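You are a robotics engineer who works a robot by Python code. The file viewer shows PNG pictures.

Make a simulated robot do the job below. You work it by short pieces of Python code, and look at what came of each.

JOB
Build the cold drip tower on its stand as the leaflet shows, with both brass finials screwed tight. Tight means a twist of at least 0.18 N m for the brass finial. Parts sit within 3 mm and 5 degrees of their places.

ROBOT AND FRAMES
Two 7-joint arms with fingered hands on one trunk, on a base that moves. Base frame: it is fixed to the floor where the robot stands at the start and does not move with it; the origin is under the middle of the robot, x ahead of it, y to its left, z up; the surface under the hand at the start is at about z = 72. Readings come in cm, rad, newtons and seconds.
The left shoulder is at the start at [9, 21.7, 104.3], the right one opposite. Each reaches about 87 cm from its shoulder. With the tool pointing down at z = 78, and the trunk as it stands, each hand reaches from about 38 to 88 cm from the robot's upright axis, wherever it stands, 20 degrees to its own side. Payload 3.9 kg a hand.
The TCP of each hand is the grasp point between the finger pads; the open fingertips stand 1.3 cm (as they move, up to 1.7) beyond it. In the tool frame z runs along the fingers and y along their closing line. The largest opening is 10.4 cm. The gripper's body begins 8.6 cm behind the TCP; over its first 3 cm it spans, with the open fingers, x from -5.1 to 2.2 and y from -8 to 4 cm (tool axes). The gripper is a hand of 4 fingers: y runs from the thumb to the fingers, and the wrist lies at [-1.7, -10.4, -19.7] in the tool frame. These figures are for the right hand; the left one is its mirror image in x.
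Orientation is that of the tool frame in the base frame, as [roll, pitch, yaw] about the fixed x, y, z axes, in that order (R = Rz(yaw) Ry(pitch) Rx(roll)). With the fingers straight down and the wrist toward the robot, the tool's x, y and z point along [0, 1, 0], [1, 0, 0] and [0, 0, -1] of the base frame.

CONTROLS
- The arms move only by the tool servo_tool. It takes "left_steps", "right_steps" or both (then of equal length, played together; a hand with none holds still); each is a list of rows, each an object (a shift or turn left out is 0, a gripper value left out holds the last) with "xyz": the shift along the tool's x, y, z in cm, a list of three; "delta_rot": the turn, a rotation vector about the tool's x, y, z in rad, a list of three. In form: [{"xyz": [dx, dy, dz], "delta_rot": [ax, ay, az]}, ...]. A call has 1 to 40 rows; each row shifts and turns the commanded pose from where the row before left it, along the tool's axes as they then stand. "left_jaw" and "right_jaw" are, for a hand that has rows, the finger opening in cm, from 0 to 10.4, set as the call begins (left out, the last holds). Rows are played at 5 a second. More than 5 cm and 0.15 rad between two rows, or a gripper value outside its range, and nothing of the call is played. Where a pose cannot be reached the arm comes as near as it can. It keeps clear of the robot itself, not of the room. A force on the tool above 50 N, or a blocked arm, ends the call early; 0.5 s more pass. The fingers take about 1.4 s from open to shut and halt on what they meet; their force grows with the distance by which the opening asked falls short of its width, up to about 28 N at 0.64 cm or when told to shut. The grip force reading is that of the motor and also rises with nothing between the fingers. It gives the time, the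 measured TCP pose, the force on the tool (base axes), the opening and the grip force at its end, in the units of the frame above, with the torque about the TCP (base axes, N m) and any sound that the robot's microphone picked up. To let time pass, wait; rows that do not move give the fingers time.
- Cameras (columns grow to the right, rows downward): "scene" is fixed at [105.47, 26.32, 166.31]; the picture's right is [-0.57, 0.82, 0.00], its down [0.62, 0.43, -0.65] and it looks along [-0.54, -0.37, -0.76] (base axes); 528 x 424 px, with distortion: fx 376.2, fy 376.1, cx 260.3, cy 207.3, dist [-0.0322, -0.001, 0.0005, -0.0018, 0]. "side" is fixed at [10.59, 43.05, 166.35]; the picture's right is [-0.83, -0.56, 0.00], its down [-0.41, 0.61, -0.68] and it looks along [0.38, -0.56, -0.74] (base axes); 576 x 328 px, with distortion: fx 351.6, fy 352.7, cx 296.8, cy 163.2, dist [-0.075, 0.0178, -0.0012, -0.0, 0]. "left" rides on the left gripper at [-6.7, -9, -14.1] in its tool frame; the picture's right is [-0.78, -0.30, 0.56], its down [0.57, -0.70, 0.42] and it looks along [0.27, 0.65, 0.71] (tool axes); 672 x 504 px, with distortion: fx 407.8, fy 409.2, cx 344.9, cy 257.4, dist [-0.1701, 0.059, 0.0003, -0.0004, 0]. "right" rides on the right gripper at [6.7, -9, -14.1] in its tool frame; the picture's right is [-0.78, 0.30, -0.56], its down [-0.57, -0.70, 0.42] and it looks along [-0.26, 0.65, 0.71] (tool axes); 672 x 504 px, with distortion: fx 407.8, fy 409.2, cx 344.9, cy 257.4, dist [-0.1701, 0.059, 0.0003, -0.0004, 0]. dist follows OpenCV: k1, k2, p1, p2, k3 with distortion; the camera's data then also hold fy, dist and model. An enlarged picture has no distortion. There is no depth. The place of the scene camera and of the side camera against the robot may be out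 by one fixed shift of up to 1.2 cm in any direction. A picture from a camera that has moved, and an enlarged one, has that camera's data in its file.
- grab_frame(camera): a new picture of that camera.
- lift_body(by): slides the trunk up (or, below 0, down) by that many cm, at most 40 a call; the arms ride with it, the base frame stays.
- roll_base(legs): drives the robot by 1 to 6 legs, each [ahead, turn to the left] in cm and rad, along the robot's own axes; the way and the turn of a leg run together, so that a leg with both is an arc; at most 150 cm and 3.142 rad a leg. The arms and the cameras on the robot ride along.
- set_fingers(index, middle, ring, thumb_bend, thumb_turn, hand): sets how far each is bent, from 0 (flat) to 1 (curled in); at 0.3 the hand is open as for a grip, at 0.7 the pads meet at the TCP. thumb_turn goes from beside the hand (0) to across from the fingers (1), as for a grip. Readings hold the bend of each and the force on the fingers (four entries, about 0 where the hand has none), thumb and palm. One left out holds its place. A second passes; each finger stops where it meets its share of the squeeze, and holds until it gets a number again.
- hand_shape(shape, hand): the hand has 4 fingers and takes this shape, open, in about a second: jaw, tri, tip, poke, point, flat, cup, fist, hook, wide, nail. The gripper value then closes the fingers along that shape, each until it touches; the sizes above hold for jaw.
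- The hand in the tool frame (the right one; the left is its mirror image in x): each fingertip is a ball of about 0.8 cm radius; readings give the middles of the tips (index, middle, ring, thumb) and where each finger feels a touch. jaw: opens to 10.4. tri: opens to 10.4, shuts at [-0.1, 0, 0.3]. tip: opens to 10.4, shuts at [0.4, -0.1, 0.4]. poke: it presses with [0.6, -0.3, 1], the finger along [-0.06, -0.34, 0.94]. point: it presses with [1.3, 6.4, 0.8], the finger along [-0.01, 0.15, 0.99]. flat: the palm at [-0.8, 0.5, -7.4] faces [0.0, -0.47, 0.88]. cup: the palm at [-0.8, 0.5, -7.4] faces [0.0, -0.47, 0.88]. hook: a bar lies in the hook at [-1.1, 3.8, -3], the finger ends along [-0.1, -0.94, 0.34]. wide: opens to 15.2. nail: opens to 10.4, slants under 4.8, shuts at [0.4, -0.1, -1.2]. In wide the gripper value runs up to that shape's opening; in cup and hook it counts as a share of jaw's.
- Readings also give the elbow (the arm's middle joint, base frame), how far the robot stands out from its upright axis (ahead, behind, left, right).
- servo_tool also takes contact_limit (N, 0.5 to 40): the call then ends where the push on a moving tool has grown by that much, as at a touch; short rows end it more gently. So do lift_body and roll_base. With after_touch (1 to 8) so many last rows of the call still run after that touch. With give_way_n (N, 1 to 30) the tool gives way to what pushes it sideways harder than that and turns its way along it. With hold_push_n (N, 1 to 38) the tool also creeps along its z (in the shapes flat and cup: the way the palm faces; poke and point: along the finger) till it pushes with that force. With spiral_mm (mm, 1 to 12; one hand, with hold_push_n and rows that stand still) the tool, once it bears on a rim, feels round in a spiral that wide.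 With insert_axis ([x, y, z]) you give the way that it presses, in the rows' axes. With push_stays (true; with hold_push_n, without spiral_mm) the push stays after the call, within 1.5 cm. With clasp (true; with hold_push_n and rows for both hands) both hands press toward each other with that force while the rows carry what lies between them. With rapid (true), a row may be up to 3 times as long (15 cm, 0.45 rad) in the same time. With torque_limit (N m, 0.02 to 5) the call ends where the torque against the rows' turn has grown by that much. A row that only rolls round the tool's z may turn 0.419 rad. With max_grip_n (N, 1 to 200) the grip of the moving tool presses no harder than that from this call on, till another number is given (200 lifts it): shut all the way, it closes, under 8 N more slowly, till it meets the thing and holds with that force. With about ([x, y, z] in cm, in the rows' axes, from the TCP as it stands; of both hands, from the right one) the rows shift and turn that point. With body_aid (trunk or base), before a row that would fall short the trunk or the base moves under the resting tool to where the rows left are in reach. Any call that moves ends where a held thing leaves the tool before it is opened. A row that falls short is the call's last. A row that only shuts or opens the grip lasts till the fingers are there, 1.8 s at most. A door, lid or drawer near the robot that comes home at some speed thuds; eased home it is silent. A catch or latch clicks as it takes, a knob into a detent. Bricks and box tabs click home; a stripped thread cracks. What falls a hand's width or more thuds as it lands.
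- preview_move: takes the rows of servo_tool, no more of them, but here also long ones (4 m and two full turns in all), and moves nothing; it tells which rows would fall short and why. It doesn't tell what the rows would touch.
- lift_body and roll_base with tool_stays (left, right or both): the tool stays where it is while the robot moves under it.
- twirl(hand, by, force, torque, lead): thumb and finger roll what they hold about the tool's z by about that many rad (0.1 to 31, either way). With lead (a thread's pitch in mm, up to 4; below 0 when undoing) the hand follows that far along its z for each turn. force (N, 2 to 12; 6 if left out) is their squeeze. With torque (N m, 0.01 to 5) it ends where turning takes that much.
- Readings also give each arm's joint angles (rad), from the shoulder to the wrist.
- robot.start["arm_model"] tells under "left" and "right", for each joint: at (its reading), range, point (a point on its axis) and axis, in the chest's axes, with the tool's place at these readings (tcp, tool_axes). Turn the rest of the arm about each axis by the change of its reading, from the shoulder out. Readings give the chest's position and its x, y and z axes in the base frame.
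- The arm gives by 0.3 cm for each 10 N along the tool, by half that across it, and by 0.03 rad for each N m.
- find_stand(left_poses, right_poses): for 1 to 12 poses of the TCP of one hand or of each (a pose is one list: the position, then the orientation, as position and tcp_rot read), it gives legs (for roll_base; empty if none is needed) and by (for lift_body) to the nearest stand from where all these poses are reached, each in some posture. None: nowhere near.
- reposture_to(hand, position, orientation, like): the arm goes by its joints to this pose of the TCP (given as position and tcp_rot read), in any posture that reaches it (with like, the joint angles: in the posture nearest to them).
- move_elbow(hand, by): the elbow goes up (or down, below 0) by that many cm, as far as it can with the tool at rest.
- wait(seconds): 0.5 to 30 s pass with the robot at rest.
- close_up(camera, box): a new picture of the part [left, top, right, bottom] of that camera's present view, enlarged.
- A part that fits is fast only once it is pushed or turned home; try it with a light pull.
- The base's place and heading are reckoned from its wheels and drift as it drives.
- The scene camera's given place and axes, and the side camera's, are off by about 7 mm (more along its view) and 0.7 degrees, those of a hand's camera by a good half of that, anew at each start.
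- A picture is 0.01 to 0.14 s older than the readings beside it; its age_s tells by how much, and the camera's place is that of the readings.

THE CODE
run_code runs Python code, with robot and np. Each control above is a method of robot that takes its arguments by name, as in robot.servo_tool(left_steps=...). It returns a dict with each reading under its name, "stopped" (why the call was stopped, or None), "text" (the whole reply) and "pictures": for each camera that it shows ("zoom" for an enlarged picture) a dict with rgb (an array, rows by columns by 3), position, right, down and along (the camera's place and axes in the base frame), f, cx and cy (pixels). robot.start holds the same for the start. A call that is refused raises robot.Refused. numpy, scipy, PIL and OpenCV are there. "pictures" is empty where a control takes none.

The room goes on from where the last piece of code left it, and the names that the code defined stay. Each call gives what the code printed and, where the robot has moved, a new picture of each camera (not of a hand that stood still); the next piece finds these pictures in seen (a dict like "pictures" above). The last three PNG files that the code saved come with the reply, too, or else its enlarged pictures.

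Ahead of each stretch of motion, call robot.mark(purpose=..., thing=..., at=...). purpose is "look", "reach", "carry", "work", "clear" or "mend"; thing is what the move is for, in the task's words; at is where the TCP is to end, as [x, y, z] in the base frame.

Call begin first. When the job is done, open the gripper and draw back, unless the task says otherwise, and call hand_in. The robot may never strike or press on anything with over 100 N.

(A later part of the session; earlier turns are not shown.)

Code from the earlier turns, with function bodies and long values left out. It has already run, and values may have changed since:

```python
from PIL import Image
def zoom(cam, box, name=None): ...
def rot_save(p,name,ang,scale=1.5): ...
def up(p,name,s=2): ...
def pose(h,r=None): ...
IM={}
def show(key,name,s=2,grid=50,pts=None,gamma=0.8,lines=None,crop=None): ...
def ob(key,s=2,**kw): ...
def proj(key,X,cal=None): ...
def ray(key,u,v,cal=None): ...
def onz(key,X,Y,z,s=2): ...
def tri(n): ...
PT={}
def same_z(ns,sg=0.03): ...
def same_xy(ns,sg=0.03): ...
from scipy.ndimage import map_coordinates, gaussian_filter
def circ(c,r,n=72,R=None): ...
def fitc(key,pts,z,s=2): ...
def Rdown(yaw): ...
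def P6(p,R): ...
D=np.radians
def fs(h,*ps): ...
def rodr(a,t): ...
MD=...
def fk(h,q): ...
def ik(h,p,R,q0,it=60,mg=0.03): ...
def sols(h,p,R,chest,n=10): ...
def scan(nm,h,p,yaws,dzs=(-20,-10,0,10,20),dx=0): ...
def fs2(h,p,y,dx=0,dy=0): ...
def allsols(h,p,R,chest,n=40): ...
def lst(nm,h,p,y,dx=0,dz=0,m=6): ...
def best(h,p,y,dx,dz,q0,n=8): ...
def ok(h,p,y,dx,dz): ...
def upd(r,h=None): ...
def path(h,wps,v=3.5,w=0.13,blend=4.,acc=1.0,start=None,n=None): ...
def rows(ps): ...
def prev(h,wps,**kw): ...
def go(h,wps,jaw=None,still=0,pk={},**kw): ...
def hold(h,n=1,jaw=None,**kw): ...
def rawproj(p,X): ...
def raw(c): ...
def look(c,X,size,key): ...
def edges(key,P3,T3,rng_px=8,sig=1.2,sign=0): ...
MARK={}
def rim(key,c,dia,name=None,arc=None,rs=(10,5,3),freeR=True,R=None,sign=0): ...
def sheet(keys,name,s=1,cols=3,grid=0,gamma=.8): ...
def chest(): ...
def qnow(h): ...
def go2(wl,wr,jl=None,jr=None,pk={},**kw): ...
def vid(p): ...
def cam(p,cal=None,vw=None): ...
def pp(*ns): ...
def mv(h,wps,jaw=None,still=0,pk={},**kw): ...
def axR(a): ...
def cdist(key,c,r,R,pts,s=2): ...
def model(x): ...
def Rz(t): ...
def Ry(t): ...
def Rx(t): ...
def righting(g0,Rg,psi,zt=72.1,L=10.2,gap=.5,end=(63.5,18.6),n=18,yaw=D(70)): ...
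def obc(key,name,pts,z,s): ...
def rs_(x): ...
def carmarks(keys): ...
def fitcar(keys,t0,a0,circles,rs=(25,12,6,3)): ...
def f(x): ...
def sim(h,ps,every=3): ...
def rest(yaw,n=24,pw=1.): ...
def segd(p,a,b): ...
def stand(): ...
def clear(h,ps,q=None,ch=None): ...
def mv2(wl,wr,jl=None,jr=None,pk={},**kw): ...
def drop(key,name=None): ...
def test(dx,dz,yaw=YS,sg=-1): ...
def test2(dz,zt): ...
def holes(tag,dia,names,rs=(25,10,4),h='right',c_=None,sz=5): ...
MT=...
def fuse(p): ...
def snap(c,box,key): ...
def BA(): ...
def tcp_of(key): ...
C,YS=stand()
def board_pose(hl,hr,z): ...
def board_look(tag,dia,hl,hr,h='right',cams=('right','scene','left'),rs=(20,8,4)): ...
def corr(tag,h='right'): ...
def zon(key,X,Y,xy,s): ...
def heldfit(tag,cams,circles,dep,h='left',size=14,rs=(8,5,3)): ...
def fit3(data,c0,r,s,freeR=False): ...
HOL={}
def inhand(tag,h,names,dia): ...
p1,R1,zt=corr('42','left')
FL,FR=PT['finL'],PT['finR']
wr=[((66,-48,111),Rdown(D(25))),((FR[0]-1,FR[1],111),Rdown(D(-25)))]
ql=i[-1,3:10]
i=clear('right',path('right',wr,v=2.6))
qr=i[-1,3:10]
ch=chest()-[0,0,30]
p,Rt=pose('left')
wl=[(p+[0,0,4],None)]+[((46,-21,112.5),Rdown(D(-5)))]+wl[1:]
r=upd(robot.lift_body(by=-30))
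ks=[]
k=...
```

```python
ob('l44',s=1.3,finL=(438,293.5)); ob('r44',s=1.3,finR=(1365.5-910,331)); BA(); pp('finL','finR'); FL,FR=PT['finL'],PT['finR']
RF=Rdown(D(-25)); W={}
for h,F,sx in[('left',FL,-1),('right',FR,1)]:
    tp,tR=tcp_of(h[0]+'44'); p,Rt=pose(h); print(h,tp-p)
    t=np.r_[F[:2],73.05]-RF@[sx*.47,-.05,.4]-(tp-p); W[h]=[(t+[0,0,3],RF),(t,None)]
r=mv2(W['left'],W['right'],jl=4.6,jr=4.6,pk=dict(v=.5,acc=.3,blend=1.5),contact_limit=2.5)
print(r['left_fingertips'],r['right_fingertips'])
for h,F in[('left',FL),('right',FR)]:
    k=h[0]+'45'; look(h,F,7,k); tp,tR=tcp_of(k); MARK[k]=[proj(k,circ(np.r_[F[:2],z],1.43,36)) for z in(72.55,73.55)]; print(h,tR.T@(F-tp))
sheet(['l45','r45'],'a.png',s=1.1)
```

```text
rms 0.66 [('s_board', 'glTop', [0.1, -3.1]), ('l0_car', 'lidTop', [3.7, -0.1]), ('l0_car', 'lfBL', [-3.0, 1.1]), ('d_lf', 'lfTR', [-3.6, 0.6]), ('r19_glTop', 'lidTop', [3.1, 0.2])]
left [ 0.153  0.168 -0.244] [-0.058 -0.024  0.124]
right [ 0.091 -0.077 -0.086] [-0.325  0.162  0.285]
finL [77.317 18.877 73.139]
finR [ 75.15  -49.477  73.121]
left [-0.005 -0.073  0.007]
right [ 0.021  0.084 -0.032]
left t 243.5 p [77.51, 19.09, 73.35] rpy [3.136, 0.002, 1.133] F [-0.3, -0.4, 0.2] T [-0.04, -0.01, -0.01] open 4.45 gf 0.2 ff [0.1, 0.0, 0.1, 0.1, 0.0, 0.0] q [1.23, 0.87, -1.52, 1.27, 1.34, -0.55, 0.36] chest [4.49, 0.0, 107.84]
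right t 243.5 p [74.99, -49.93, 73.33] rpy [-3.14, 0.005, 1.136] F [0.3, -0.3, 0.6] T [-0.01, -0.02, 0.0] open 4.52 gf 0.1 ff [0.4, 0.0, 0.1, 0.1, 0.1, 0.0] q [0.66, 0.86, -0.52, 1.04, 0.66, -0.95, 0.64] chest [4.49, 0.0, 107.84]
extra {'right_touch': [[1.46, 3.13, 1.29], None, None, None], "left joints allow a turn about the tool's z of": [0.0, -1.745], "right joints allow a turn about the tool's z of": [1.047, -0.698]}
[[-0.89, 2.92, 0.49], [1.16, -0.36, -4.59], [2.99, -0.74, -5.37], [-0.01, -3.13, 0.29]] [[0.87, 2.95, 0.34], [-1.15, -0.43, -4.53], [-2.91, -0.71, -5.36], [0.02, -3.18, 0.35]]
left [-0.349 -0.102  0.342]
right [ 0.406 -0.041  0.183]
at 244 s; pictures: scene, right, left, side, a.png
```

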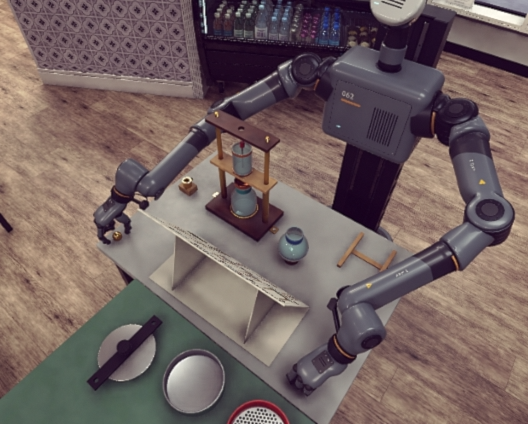

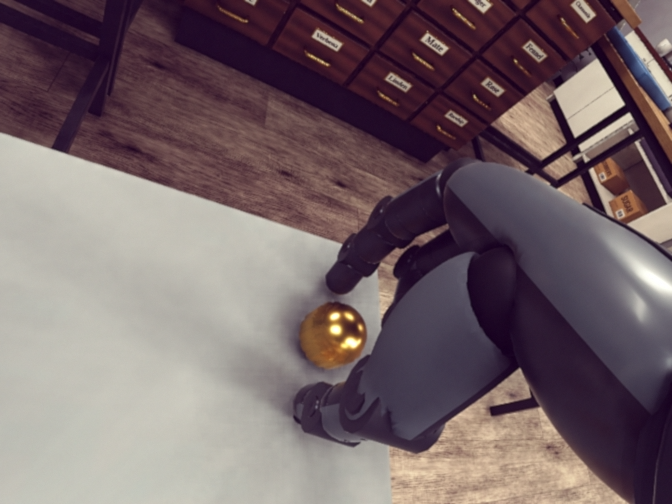

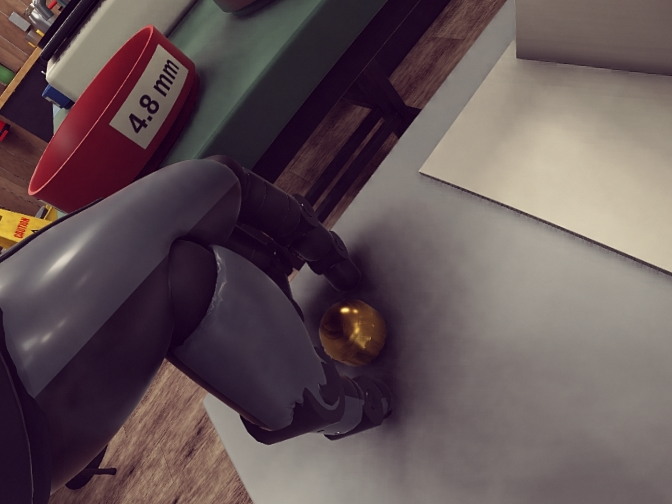

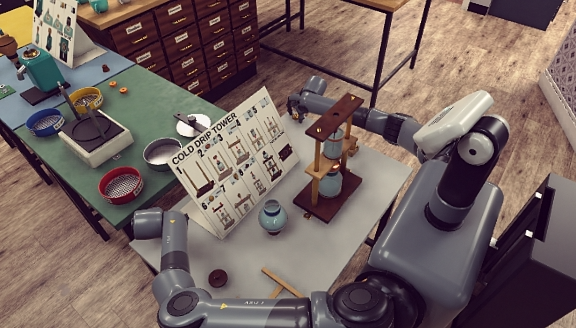

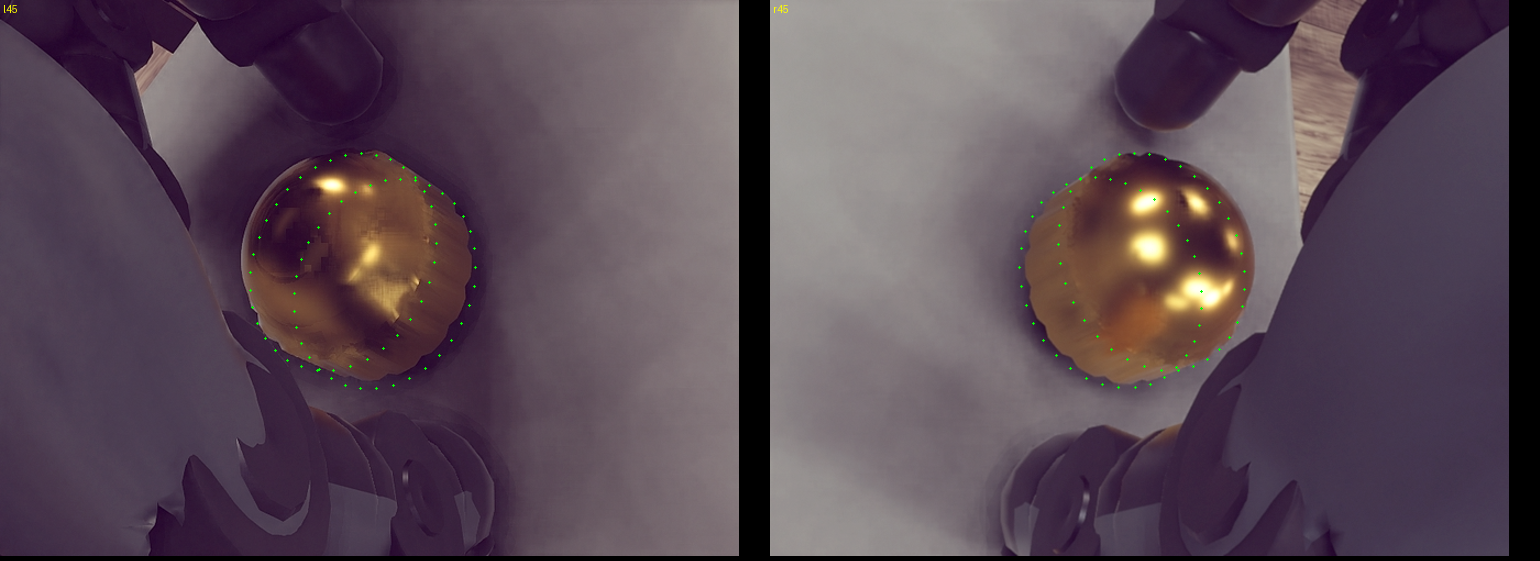

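```python
z0=[{'xyz':[0,0,0]}]*6
r=upd(robot.servo_tool(left_steps=z0,right_steps=z0,left_jaw=0,right_jaw=0,max_grip_n=10)); print(r['left_fingertips'],r['right_fingertips'])
FIN={}
for h,F in[('left',FL),('right',FR)]:
    k=h[0]+'46'; look(h,F,7,k); tp,tR=tcp_of(k); FIN[h]=tR.T@(F-tp); MARK[k]=[proj(k,circ(np.r_[F[:2],z],1.43,36)) for z in(72.55,73.55)]
robot.mark(purpose='carry',thing='brass finials',at=[float(PT['studL'][0]),float(PT['studL'][1]),108.5])
r=upd(robot.lift_body(by=30))
for h in FIN:
    p,Rt=pose(h); k=h[0]+'47'; look(h,p+Rt@FIN[h],7,k); tp,tR=tcp_of(k); MARK[k]=[proj(k,circ(tp+tR@FIN[h]+[0,0,z],1.43,36)) for z in(-.58,.42)]
sheet(['l46','r46','l47','r47'],'a.png',s=1.0,cols=2); print(FIN)
```

```text
left t 246.2 p [77.55, 19.11, 73.3] rpy [3.136, 0.002, 1.133] F [0.3, 0.6, -0.2] T [0.03, 0.0, -0.01] open 1.98 gf 9.7 ff [9.0, 0.0, 0.1, 0.0, 9.2, 0.0] q [1.23, 0.87, -1.52, 1.27, 1.34, -0.54, 0.36] chest [4.52, -0.01, 107.84]
right t 246.2 p [75.01, -49.94, 73.3] rpy [-3.14, 0.005, 1.136] F [1.6, -0.4, 0.0] T [0.03, -0.02, -0.01] open 2.27 gf 9.7 ff [9.7, 0.0, 0.0, 0.0, 8.4, 0.0] q [0.66, 0.86, -0.52, 1.04, 0.66, -0.95, 0.64] chest [4.52, -0.01, 107.84]
extra {'left_mean force': [-0.07, -0.02, 0.14], 'left_touch': [[-0.7, 0.96, 0.37], None, None, [-0.01, -1.49, 0.18]], 'right_mean force': [0.44, -0.18, 1.0], 'right_touch': [[0.83, 1.33, 0.47], None, None, [0.19, -1.5, 0.17]], "left joints allow a turn about the tool's z of": [0.0, -1.745], "right joints allow a turn about the tool's z of": [1.047, -0.698]}
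[[-0.75, 1.55, 0.42], [1.03, -0.29, -5.79], [2.9, -0.55, -6.45], [0.11, -2.14, 0.2]] [[0.73, 1.63, 0.41], [-1.09, -0.31, -5.64], [-2.95, -0.45, -6.45], [-0.03, -2.02, 0.11]]
left t 250.6 p [77.61, 19.25, 103.21] rpy [3.138, 0.002, 1.133] F [-0.2, 0.2, -1.2] T [-0.04, 0.0, 0.01] open 1.98 gf 9.8 ff [9.0, 0.0, 0.0, 0.0, 9.2, 0.0] q [1.25, 0.88, -1.55, 1.28, 1.36, -0.53, 0.37] chest [4.49, -0.07, 137.44]
right t 250.6 p [75.23, -49.87, 103.19] rpy [-3.139, 0.005, 1.136] F [0.2, -0.5, 0.0] T [-0.01, -0.03, 0.01] open 2.27 gf 9.7 ff [8.7, 0.1, 0.0, 0.0, 8.7, 0.1] q [0.67, 0.87, -0.53, 1.04, 0.67, -0.95, 0.65] chest [4.49, -0.07, 137.44]
extra {'left_touch': [[-0.71, 0.95, 0.43], None, None, [0.04, -1.44, 0.28]], 'right_touch': [[0.55, 1.23, 0.39], None, None, [0.28, -1.52, 0.23]]}
{'left': array([-0.383, -0.125,  0.293]), 'right': array([ 0.407, -0.059,  0.158])}
at 251 s; pictures: scene, right, left, side, a.png
```

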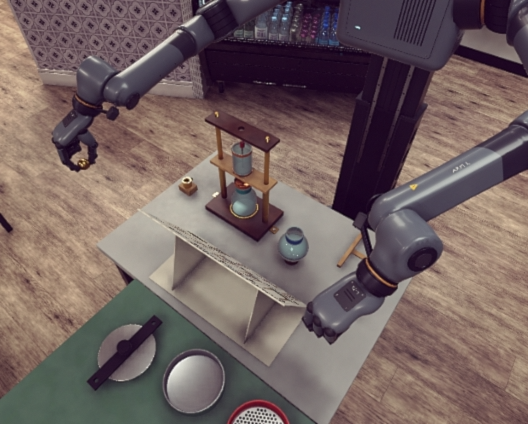

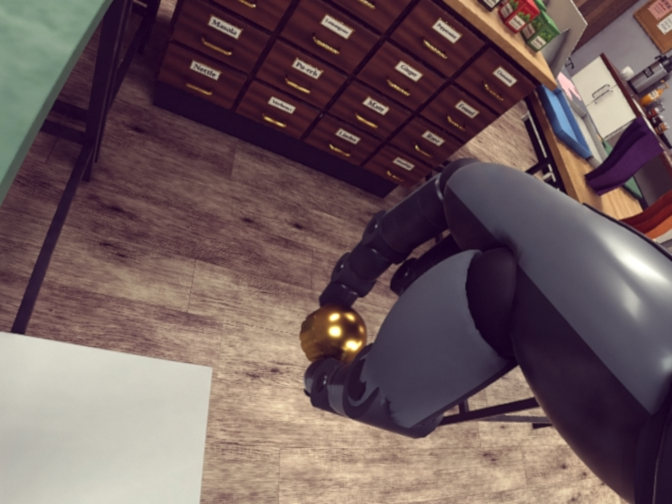

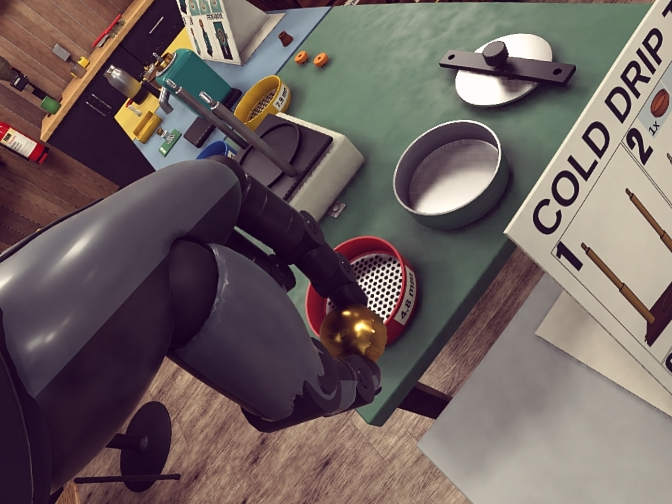

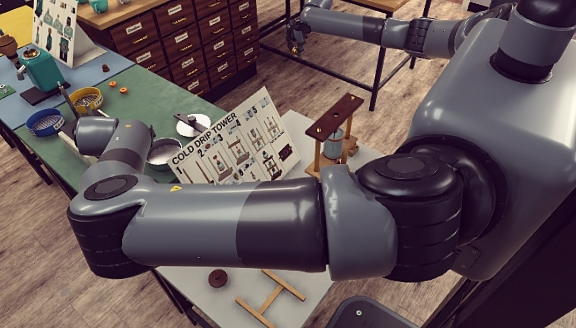

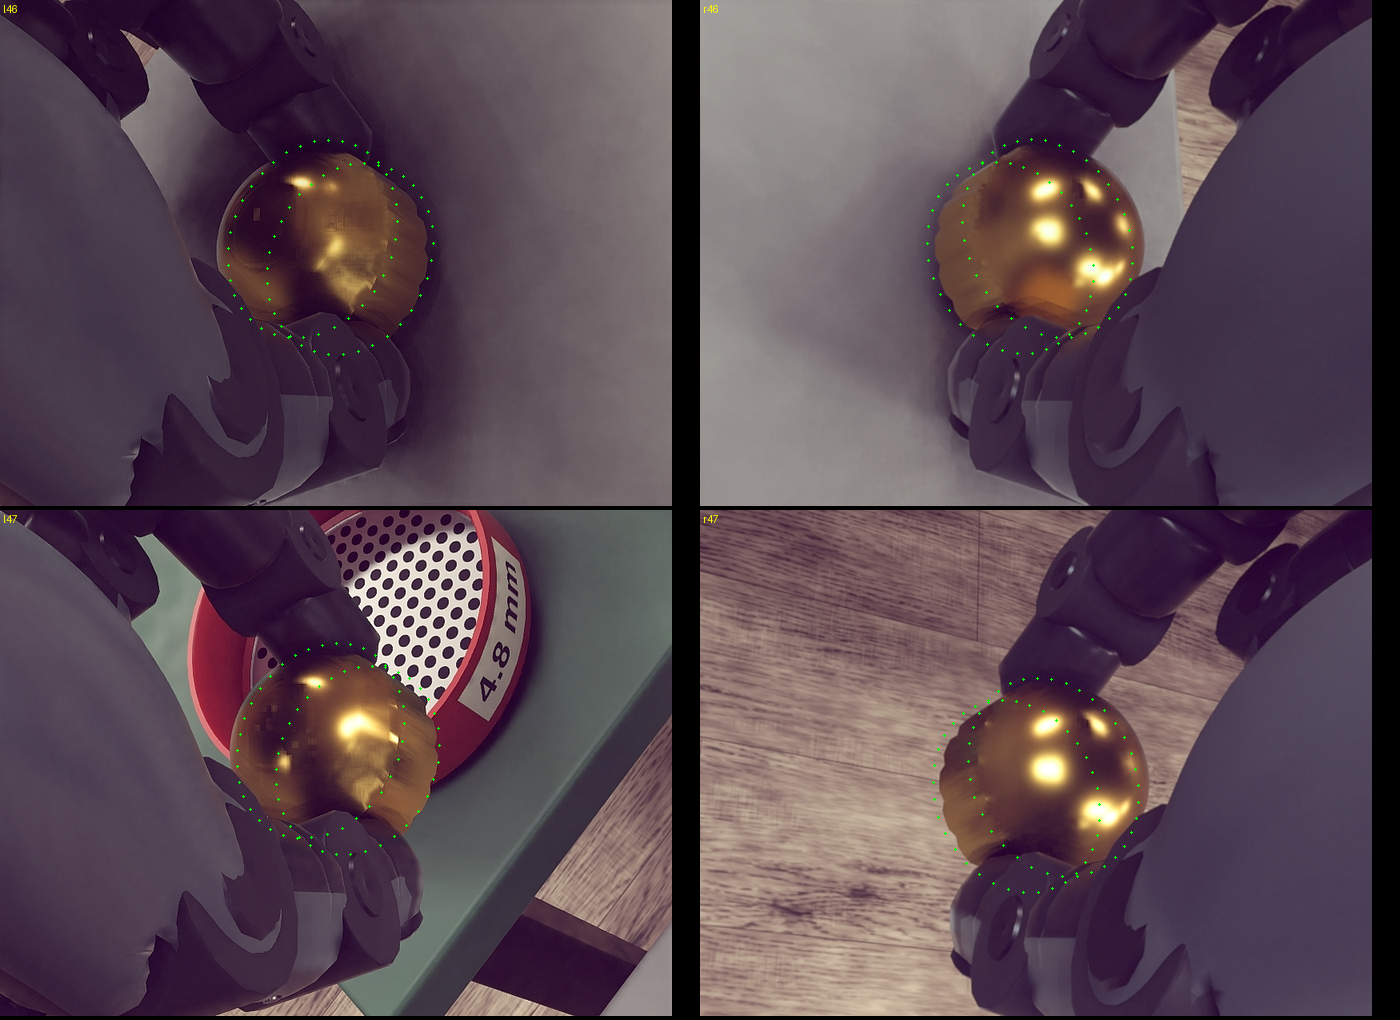

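```python
print(pose('left'),pose('right'))
```

```text
(array([ 77.61,  19.25, 103.21]), array([[ 0.424,  0.906,  0.002],
       [ 0.906, -0.424, -0.003],
       [-0.002,  0.004, -1.   ]])) (array([ 75.23, -49.87, 103.19]), array([[ 0.421,  0.907, -0.004],
       [ 0.907, -0.421, -0.003],
       [-0.005, -0.003, -1.   ]]))
at 251 s; pictures: none, as the robot has not moved
```

```python
print({k:np.round(v,2).tolist() for k,v in PT.items()})
print(FIN)
ims=[]
for c in ['scene','side','left','right']:
    r=robot.grab_frame(camera=c); ims.append(Image.fromarray(r['pictures'][c]['rgb']))
W=Image.new('RGB',(1360,1020))
for i,m in enumerate(ims): W.paste(m,(680*(i%2),510*(i//2)))
W.save('a.png')
```

```text
{'bFL': [51.54, -13.4, 73.88], 'bFR': [50.56, -35.06, 73.91], 'bNL': [37.89, -12.69, 74.07], 'bNR': [36.78, -34.46, 73.92], 'caTop': [63.87, 18.65, 83.35], 'chHole': [40.44, -1.14, 73.68], 'chTop': [40.4, -1.08, 81.53], 'finR': [75.15, -49.48, 73.12], 'footL': [44.54, -15.44, 74.09], 'footR': [43.75, -32.43, 74.08], 'fuHole': [50.75, 11.54, 72.42], 'fuTop': [50.72, 11.52, 74.14], 'lfBL': [61.31, 10.71, 72.47], 'lfBR': [60.38, -31.21, 72.65], 'lidTop': [53.62, 20.59, 75.27], 'midL': [44.56, -15.43, 90.02], 'midR': [43.76, -32.42, 90.03], 'scrL': [44.74, -11.73, 72.66], 'shC': [67.72, -40.44, 72.99], 'shF': [76.22, -40.6, 72.99], 'shFL': [78.17, -37.79, 73.0], 'shFR': [78.13, -43.38, 72.98], 'shL': [44.54, -15.44, 105.0], 'shN': [59.23, -40.27, 72.99], 'shNL': [57.31, -37.44, 73.0], 'shNR': [57.19, -42.99, 72.97], 'shR': [43.75, -32.41, 104.99], 'studL': [44.54, -15.44, 107.23], 'studR': [43.75, -32.42, 107.2], 'tbFR': [33.1, -13.26, 73.0], 'tbL': [31.51, 5.81, 73.03], 'tbNR': [27.55, -12.91, 73.02], 'tbR': [30.44, -11.12, 73.02], 'glHole': [50.67, -1.72, 74.52], 'glTop':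 [50.63, -1.72, 84.72], 'vaKnob': [45.03, -45.35, 75.76], 'vaTop': [47.12, -45.61, 76.78], 'vbNL': [45.36, -42.94, 74.5], 'vbNLb': [45.32, -43.02, 72.12], 'fiTop': [31.98, 16.48, 81.92], 'finL': [77.32, 18.88, 73.14], 'lfIL': [74.72, 9.55, 95.81], 'lfIR': [73.85, -30.59, 95.88], 'lfTL': [76.53, 10.42, 98.32], 'lfTR': [75.55, -31.59, 98.45], 'ring': [44.14, -23.93, 74.53], 'scrR': [43.58, -36.11, 72.62], 'caTop2': [44.03, -23.92, 85.46], 'h26L': [44.33, -15.58, 110.1], 'h26R': [44.04, -32.58, 110.02], 'fuTop2': [44.11, -23.98, 86.85], 'h27L': [44.59, -15.42, 106.49], 'h27R': [43.53, -32.39, 106.4], 'seat': [44.15, -23.98, 91.01], 'tbC': [30.94, -2.61, 73.17], 'd36': [44.56, -23.9, 101.09], 'chTop2': [44.19, -23.93, 99.42], 'h41R': [44.01, -32.19, 110.01], 'h41L': [44.72, -15.2, 109.92], 'fiTop2': [44.07, -23.87, 101.27], 'h42R': [43.86, -32.42, 108.73], 'h42L': [44.59, -15.43, 108.61]}
{'left': array([-0.383, -0.125,  0.293]), 'right': array([ 0.407, -0.059,  0.158])}
at 251 s; pictures: a.png
```

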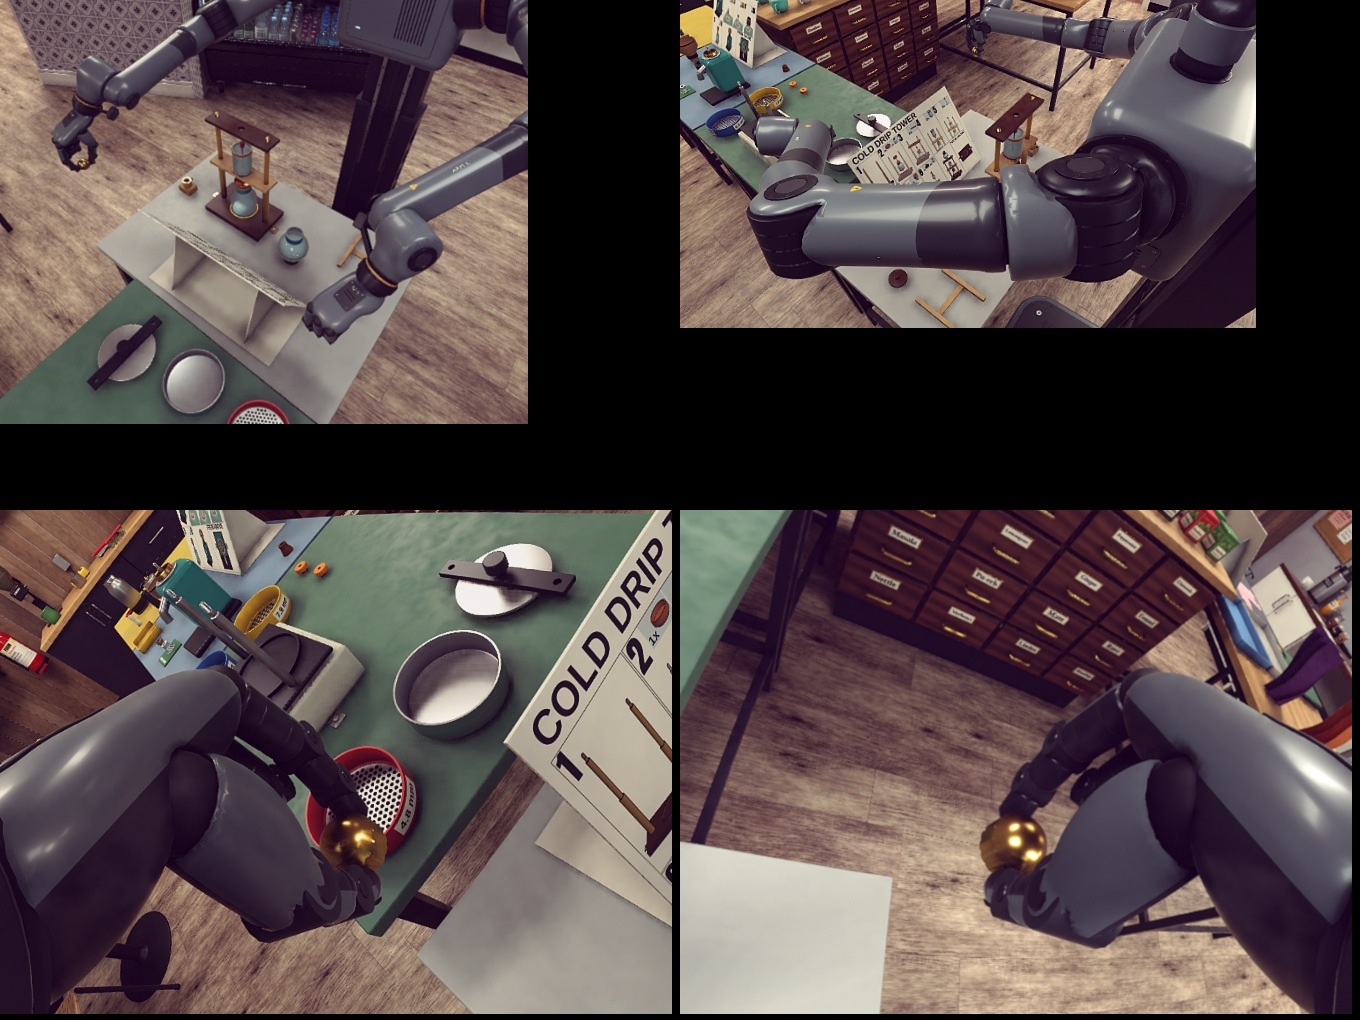

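```python
RL=Rdown(D(-5)); RR=Rdown(D(75))
sL=PT['studL']; sR=PT['studR']
def over(h,s,R,gap):  # TCP so that finial bottom is gap above stud top
    return np.r_[s[:2],s[2]+gap+1.13]-R@FIN[h]
pl=over('left',sL,RL,2.5); print(pl)
wl=[((66,8,112),Rdown(D(-18))),((pl[0]+1.5,pl[1]+1.5,113.5),RL),(pl,RL)]
wr=[((57,-46,111),RR)]
pk=dict(v=2.8,acc=0.35,w=0.12,blend=5)
n=max(len(path('left',wl,**pk)),len(path('right',wr,**pk)))-1; print(n)
a=clear('left',path('left',wl,n=n,**pk)); b=clear('right',path('right',wr,n=n,**pk))
print(np.round(a[::3],2)); print(np.round(b[::3],2))
print(robot.preview_move(left_steps=rows(path('left',wl,n=n,**pk)),right_steps=rows(path('right',wr,n=n,**pk)))['text'])
print(MD['left']['rg'],MD['right']['rg'])
```

```text
[ 44.699 -15.069 111.157]
26
min link-axis to post 23.9 max err 0.02 min|q6| 0.53 max q step 0.1 end q [ 1.42  0.35 -1.55  2.08  0.71 -1.64  1.98] elbow [ 42.  22. 134.]
min link-axis to post 16.8 max err 0.02 min|q6| 0.92 max q step 0.13 end q [ 0.39  1.24 -0.17  1.4   1.87 -1.53 -1.27] elbow [ 22. -49. 130.]
[[ 77.46  19.1  103.33   1.25   0.89  -1.55   1.29   1.35  -0.53   0.39  37.86  37.15 135.22  43.19   0.  ]
 [ 75.69  17.39 104.66   1.27   0.94  -1.57   1.43   1.21  -0.56   0.57  37.22  38.31 136.14  41.41   0.  ]
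 [ 71.96  13.78 107.49   1.28   1.02  -1.55   1.66   1.01  -0.67   0.86  36.21  39.81 137.41  38.14   0.  ]
 [ 66.76   8.68 111.1    1.31   1.05  -1.52   1.9    0.87  -0.86   1.12  35.88  40.28 138.6   34.32   0.  ]
 [ 61.25   2.82 112.36   1.33   0.98  -1.5    2.06   0.76  -1.07   1.37  37.19  38.55 138.26  29.86   0.  ]
 [ 55.64  -3.28 112.78   1.36   0.82  -1.51   2.15   0.71  -1.29   1.6   39.5   34.6  137.3   26.26   0.  ]
 [ 50.11  -9.31 113.2    1.4    0.6   -1.51   2.15   0.72  -1.5    1.8   41.6   28.63 136.34  24.87   0.  ]
 [ 46.21 -13.54 113.14   1.43   0.42  -1.51   2.11   0.74  -1.63   1.93  42.3   23.47 135.54  25.12   0.  ]
 [ 44.81 -14.95 111.34   1.42   0.36  -1.55   2.08   0.72  -1.64   1.97  42.21  21.7  134.55  24.05   0.01]]
[[ 75.14 -49.85 103.23   0.67   0.87  -0.53   1.04   0.68  -0.95   0.63  30.46 -41.24 124.83  16.8    0.  ]
 [ 74.14 -49.64 103.66   0.63   0.91  -0.5    1.12   0.75  -0.94   0.53  29.12 -42.46 124.92  17.6    0.  ]
 [ 72.02 -49.19 104.56   0.54   1.    -0.46   1.25   0.92  -0.92   0.3   26.7  -44.54 125.53  19.45   0.  ]
 [ 69.09 -48.57 105.82   0.46   1.1   -0.39   1.35   1.2   -0.93  -0.06  24.23 -46.55 126.82  22.23   0.  ]
 [ 66.11 -47.93 107.1    0.41   1.16  -0.31   1.39   1.46  -1.01  -0.43  22.66 -47.7  127.94  24.94   0.  ]
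 [ 63.14 -47.3  108.37   0.38   1.2   -0.24   1.4    1.65  -1.16  -0.76  21.88 -48.28 128.72  27.19   0.  ]
 [ 60.21 -46.68 109.63   0.38   1.22  -0.19   1.39   1.78  -1.34  -1.03  21.6  -48.59 129.36  28.84   0.  ]
 [ 58.09 -46.23 110.53   0.38   1.23  -0.18   1.39   1.84  -1.47  -1.19  21.54 -48.75 129.81  29.71   0.  ]
 [ 57.09 -46.02 110.96   0.39   1.24  -0.17   1.4    1.87  -1.53  -1.26  21.51 -48.82 130.02  30.04   0.  ]]
every row is in reach
left fingertips at the last pose, as now bent (base frame): [[46.2, -16.1, 111.0], [44.7, -14.1, 117.1], [44.7, -12.1, 117.9], [42.7, -15.0, 111.1]]
right fingertips at the last pose, as now bent (base frame): [[56.4, -44.1, 110.7], [57.7, -46.6, 116.8], [59.5, -47.3, 117.6], [56.3, -47.9, 110.9]]
[[-1.152  2.967]
 [-0.401  2.566]
 [-2.566  2.566]
 [ 0.035  2.513]
 [-2.862  2.862]
 [-2.007  2.007]
 [-3.002  3.002]] [[-1.152  2.967]
 [-0.401  2.566]
 [-2.566  2.566]
 [ 0.035  2.513]
 [-2.862  2.862]
 [-2.007  2.007]
 [-3.002  3.002]]
at 251 s; pictures: scene, side
```

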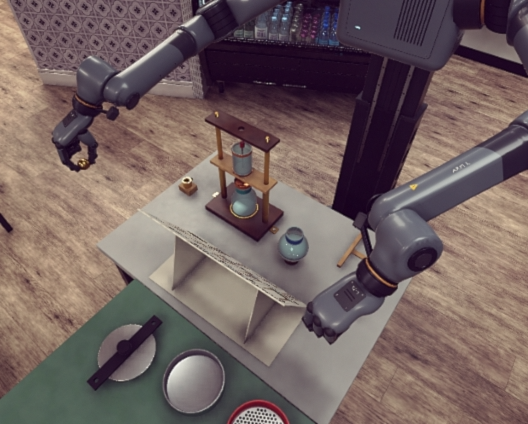

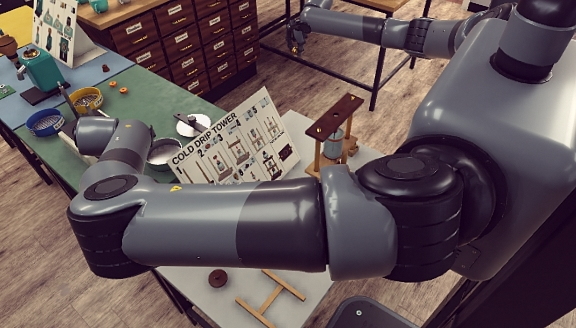

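```python
def view(h,p,R,X):
    mp,mR=MT[h]; C=p+R@mp; A=R@mR; q=(np.atleast_2d(X)-C)@A; x=q[:,:2]/q[:,2:]; r2=(x**2).sum(1,keepdims=True)
    return np.round(x*(1-.1701*r2+.059*r2**2)*408+[345,257]).tolist(),np.round(C,1)
for p,y in [((57,-46,111),75),((48,-46,112),80),((47,-47,112),85),((45,-47,112),85),((48,-46,112),95)]:
    print(p,y,view('right',np.array(p,float),Rdown(D(y)),[sL,sL+[0,0,3.5],sR,np.array(p)]))
    a=clear('right',path('right',[(p,Rdown(D(y))),(over('right',sR,Rdown(D(y)),2),None),(over('right',sR,Rdown(D(y)),-1.2),None)],**pk)); print(np.round(a[-1],2), a[:,6].max())
print(view('left',pl,RL,[sL,sL+[0,0,3.5],sR]))
```

```text
(57, -46, 111) 75 ([[232.0, -28.0], [248.0, -66.0], [144.0, 72.0], [345.0, 339.0]], array([ 48.2, -53. , 125.2]))
min link-axis to post 16.8 max err 0.02 min|q6| 0.92 max q step 0.16 end q [-0.34  1.4   0.15  2.18  1.87 -1.1  -0.98] elbow [  9. -51. 133.]
[ 44.16 -32.47 107.29  -0.34   1.4    0.15   2.18   1.87  -1.1   -0.98   9.23 -50.97 132.83  20.83   0.  ] 2.192085222954198
(48, -46, 112) 80 ([[338.0, 51.0], [359.0, 23.0], [287.0, 155.0], [345.0, 339.0]], array([ 39.8, -53.7, 126.2]))
min link-axis to post 16.8 max err 0.02 min|q6| 0.91 max q step 0.15 end q [-0.28  1.38  0.12  2.15  1.89 -1.17 -1.06] elbow [ 10. -51. 132.]
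[ 44.16 -32.44 107.29  -0.28   1.38   0.12   2.15   1.89  -1.17  -1.06  10.   -50.88 132.03  20.83   0.  ] 2.1646813134447735
(47, -47, 112) 85 ([[370.0, 68.0], [392.0, 42.0], [318.0, 161.0], [345.0, 339.0]], array([ 39.5, -55.4, 126.2]))
min link-axis to post 16.8 max err 0.02 min|q6| 0.91 max q step 0.15 end q [-0.22  1.38  0.07  2.12  1.92 -1.23 -1.13] elbow [ 11. -51. 132.]
[ 44.16 -32.4  107.29  -0.22   1.38   0.07   2.12   1.92  -1.23  -1.13  10.91 -50.86 131.8   20.83   0.  ] 2.1378161537751654
(45, -47, 112) 85 ([[385.0, 80.0], [407.0, 55.0], [340.0, 176.0], [345.0, 339.0]], array([ 37.5, -55.4, 126.2]))
min link-axis to post 16.8 max err 0.02 min|q6| 0.9 max q step 0.16 end q [-0.22  1.38  0.07  2.12  1.92 -1.23 -1.13] elbow [ 11. -51. 132.]
[ 44.16 -32.4  107.29  -0.22   1.38   0.07   2.12   1.92  -1.23  -1.13  10.94 -50.89 131.94  20.83   0.  ] 2.1373402643363137
(48, -46, 112) 95 ([[402.0, 98.0], [425.0, 74.0], [332.0, 176.0], [345.0, 339.0]], array([ 42.1, -55.6, 126.2]))
min link-axis to post 16.8 max err 0.02 min|q6| 0.91 max q step 0.16 end q [-0.11  1.36 -0.01  2.08  1.94 -1.35 -1.26] elbow [ 13. -51. 131.]
[ 44.15 -32.33 107.29  -0.11   1.36  -0.01   2.08   1.94  -1.35  -1.26  12.68 -50.7  131.09  20.83   0.  ] 2.089736432503003
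([[395.0, 358.0], [358.0, 339.0], [690.0, 144.0]], array([ 35.1, -21. , 125.3]))
at 251 s; pictures: none, as the robot has not moved
```

```python
RR=Rdown(D(85))
wr=[((47,-46,112),RR)]
robot.mark(purpose='carry',thing='brass finials',at=[round(float(x),1) for x in pl])
r=mv2(wl,wr,pk=pk)
def four(tag,X,size=9):
    ks=[]
    for c,n in (('scene','sc'),('side','sd'),('left','L'),('right','R')):
        if look(c,X,size,n+tag) is not None: ks.append(n+tag)
    return ks
ks=four('60',sL+[0,0,2],9)
sheet(ks,'a.png',s=1.25,cols=2)
```

```text
left t 256.2 p [44.76, -15.28, 111.43] rpy [3.139, 0.001, 1.487] F [0.3, -0.6, -1.3] T [0.0, 0.01, 0.02] open 1.98 gf 10.6 ff [8.9, 0.0, 0.1, 0.0, 9.0, 0.0] q [1.42, 0.34, -1.55, 2.06, 0.71, -1.64, 1.97] chest [4.42, 0.01, 137.83]
right t 256.2 p [46.88, -45.96, 112.2] rpy [3.139, -0.001, 3.053] F [-0.3, 0.3, 0.3] T [0.01, -0.01, 0.0] open 2.26 gf 10.0 ff [8.5, 0.0, 0.1, 0.0, 8.6, 0.0] q [-0.1, 1.37, 0.18, 1.7, 2.03, -1.56, -1.39] chest [4.42, 0.01, 137.83]
extra {'left_touch': [[-0.69, 1.02, 0.38], None, None, [-0.14, -1.41, 0.28]], 'right_touch': [[0.67, 1.16, 0.36], None, None, [0.19, -1.49, 0.22]], "left joints allow a turn about the tool's z of": [4.538, -1.222], "right joints allow a turn about the tool's z of": [3.84, -1.92]}
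at 256 s; pictures: scene, right, left, side, a.png
```

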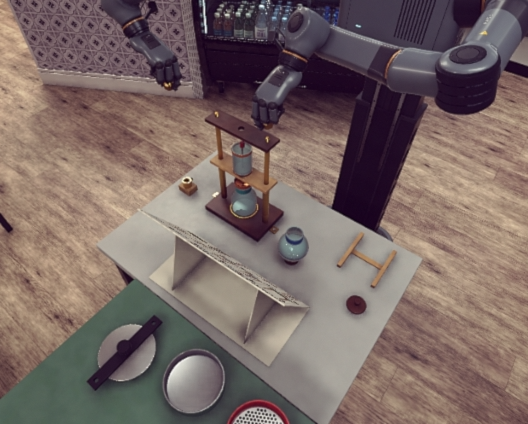

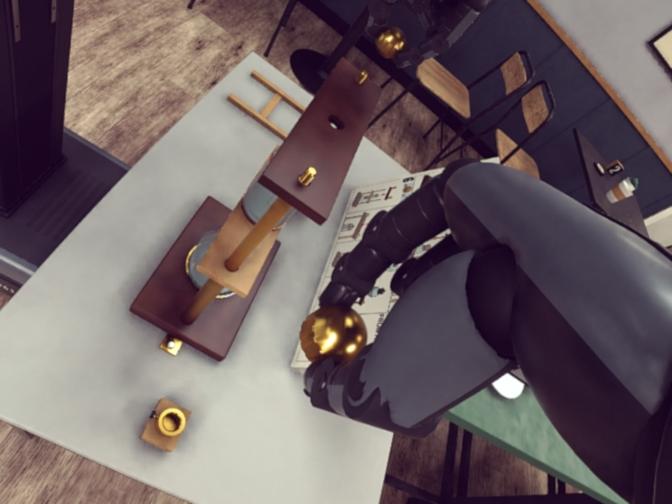

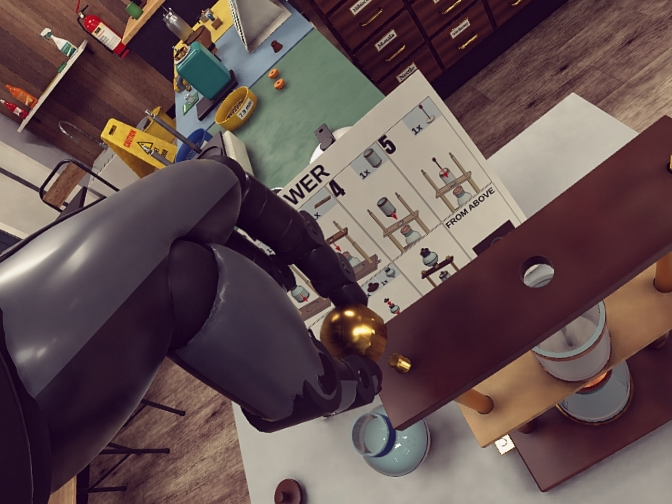

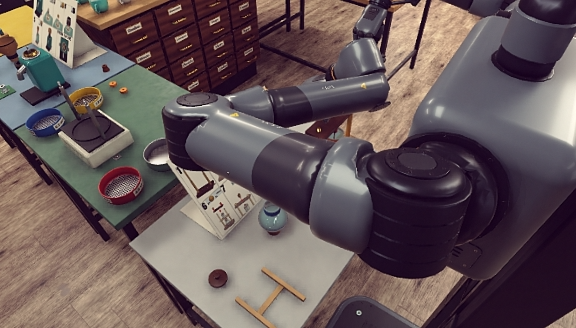

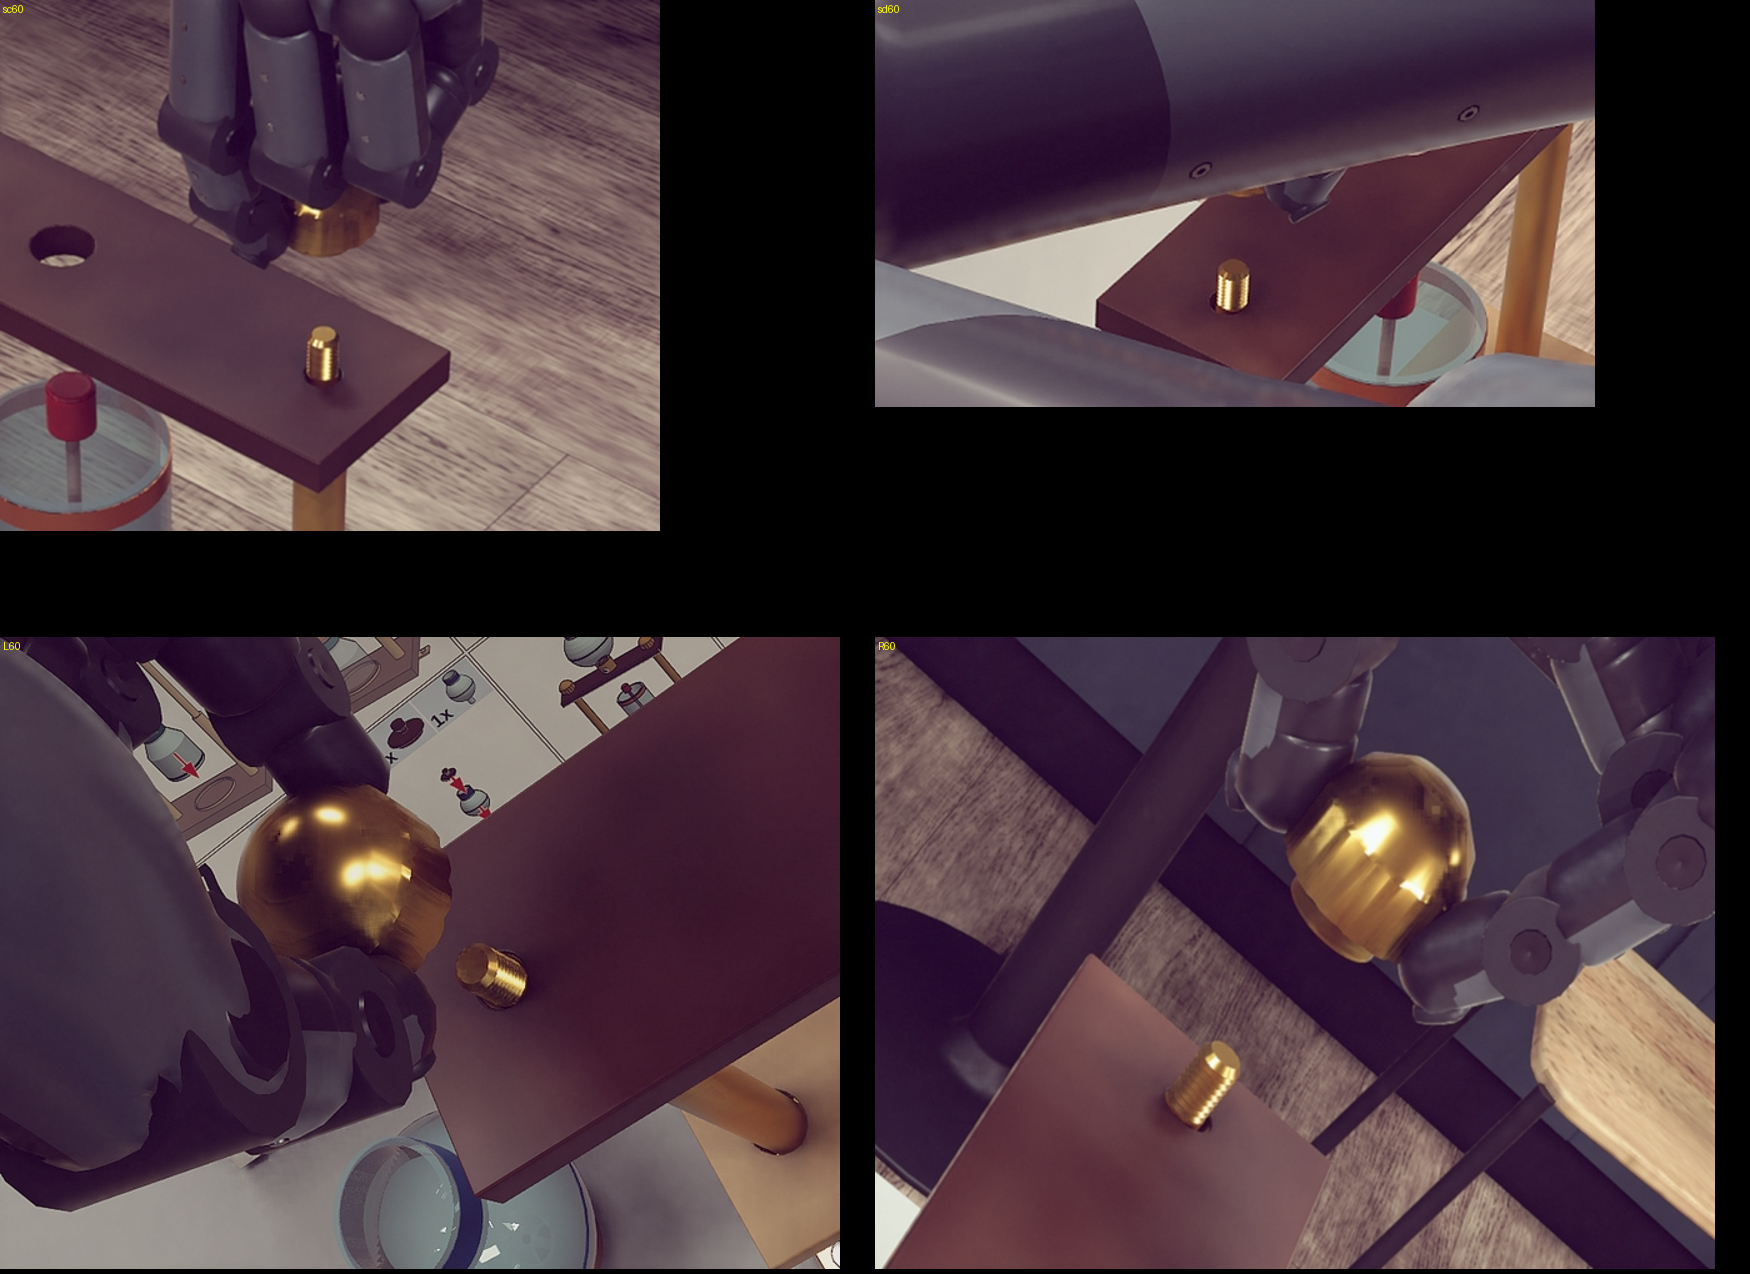

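```python
ob('sc60',s=1.25,studL=(323,334)); ob('sd60',s=1.25,studL=(359,267)); ob('L60',s=1.25,studL=(476,324.5)); ob('R60',s=1.25,studL=(344,415.5))
look('right',sR,5,'R60r'); look('left',(44.17,-23.92,106),5,'L60h'); look('right',(44.17,-23.92,106),5,'R60h'); look('scene',(44.17,-23.92,106),5,'sc60h')
for k in('L60h','R60h','sc60h'): rim(k,(44.17,-23.92,106.0),1.73,name='tbHole',rs=(20,8,3))
BA(); pp('studL','studR','tbHole')
p,R=tcp_of('L60'); f=p+R@FIN['left']; print('tcp',p,'fin',f,'rel stud',f-PT['studL'])
def finmarks(k,f,R=np.eye(3)):
    MARK[k]=[proj(k,circ(f+R@[0,0,z],r,48,R)) for z,r in((-1.13,1.05),(-.58,1.435),(.42,1.435))]
for k in('sc60','L60','R60'):
    finmarks(k,f); MARK[k].append(proj(k,circ(PT['studL'],.3,16)))
MARK['R60r']=[proj('R60r',circ(PT['studR'],.3,16))]
sheet(['sc60','L60','R60','R60r'],'a.png',s=1.25,cols=2); sheet(['L60h','R60h','sc60h'],'b.png',s=.8)
```

```text
L60h tbHole [ 44.207 -23.89  106.   ] dia 1.706 inl 0.79
R60h tbHole [ 44.318 -23.639 106.   ] dia 1.742 inl 0.62
sc60h tbHole [ 44.188 -23.886 106.   ] dia 1.719 inl 0.97
rms 0.68 [('s_board', 'glTop', [0.1, -3.1]), ('l0_car', 'lidTop', [3.6, -0.1]), ('l0_car', 'lfBL', [-3.1, 1.1]), ('d_lf', 'lfTR', [-3.5, 0.5])]
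left [ 0.14   0.161 -0.245] [-0.069 -0.024  0.11 ]
right [ 0.092 -0.087 -0.082] [-0.343  0.161  0.295]
studL [ 44.546 -15.445 107.25 ]
studR [ 43.754 -32.422 107.207]
tbHole [ 44.272 -23.825 106.046]
tcp [ 44.838 -15.203 111.565] fin [ 44.682 -15.574 111.272] rel stud [ 0.137 -0.129  4.022]
at 256 s; pictures: a.png, b.png
```

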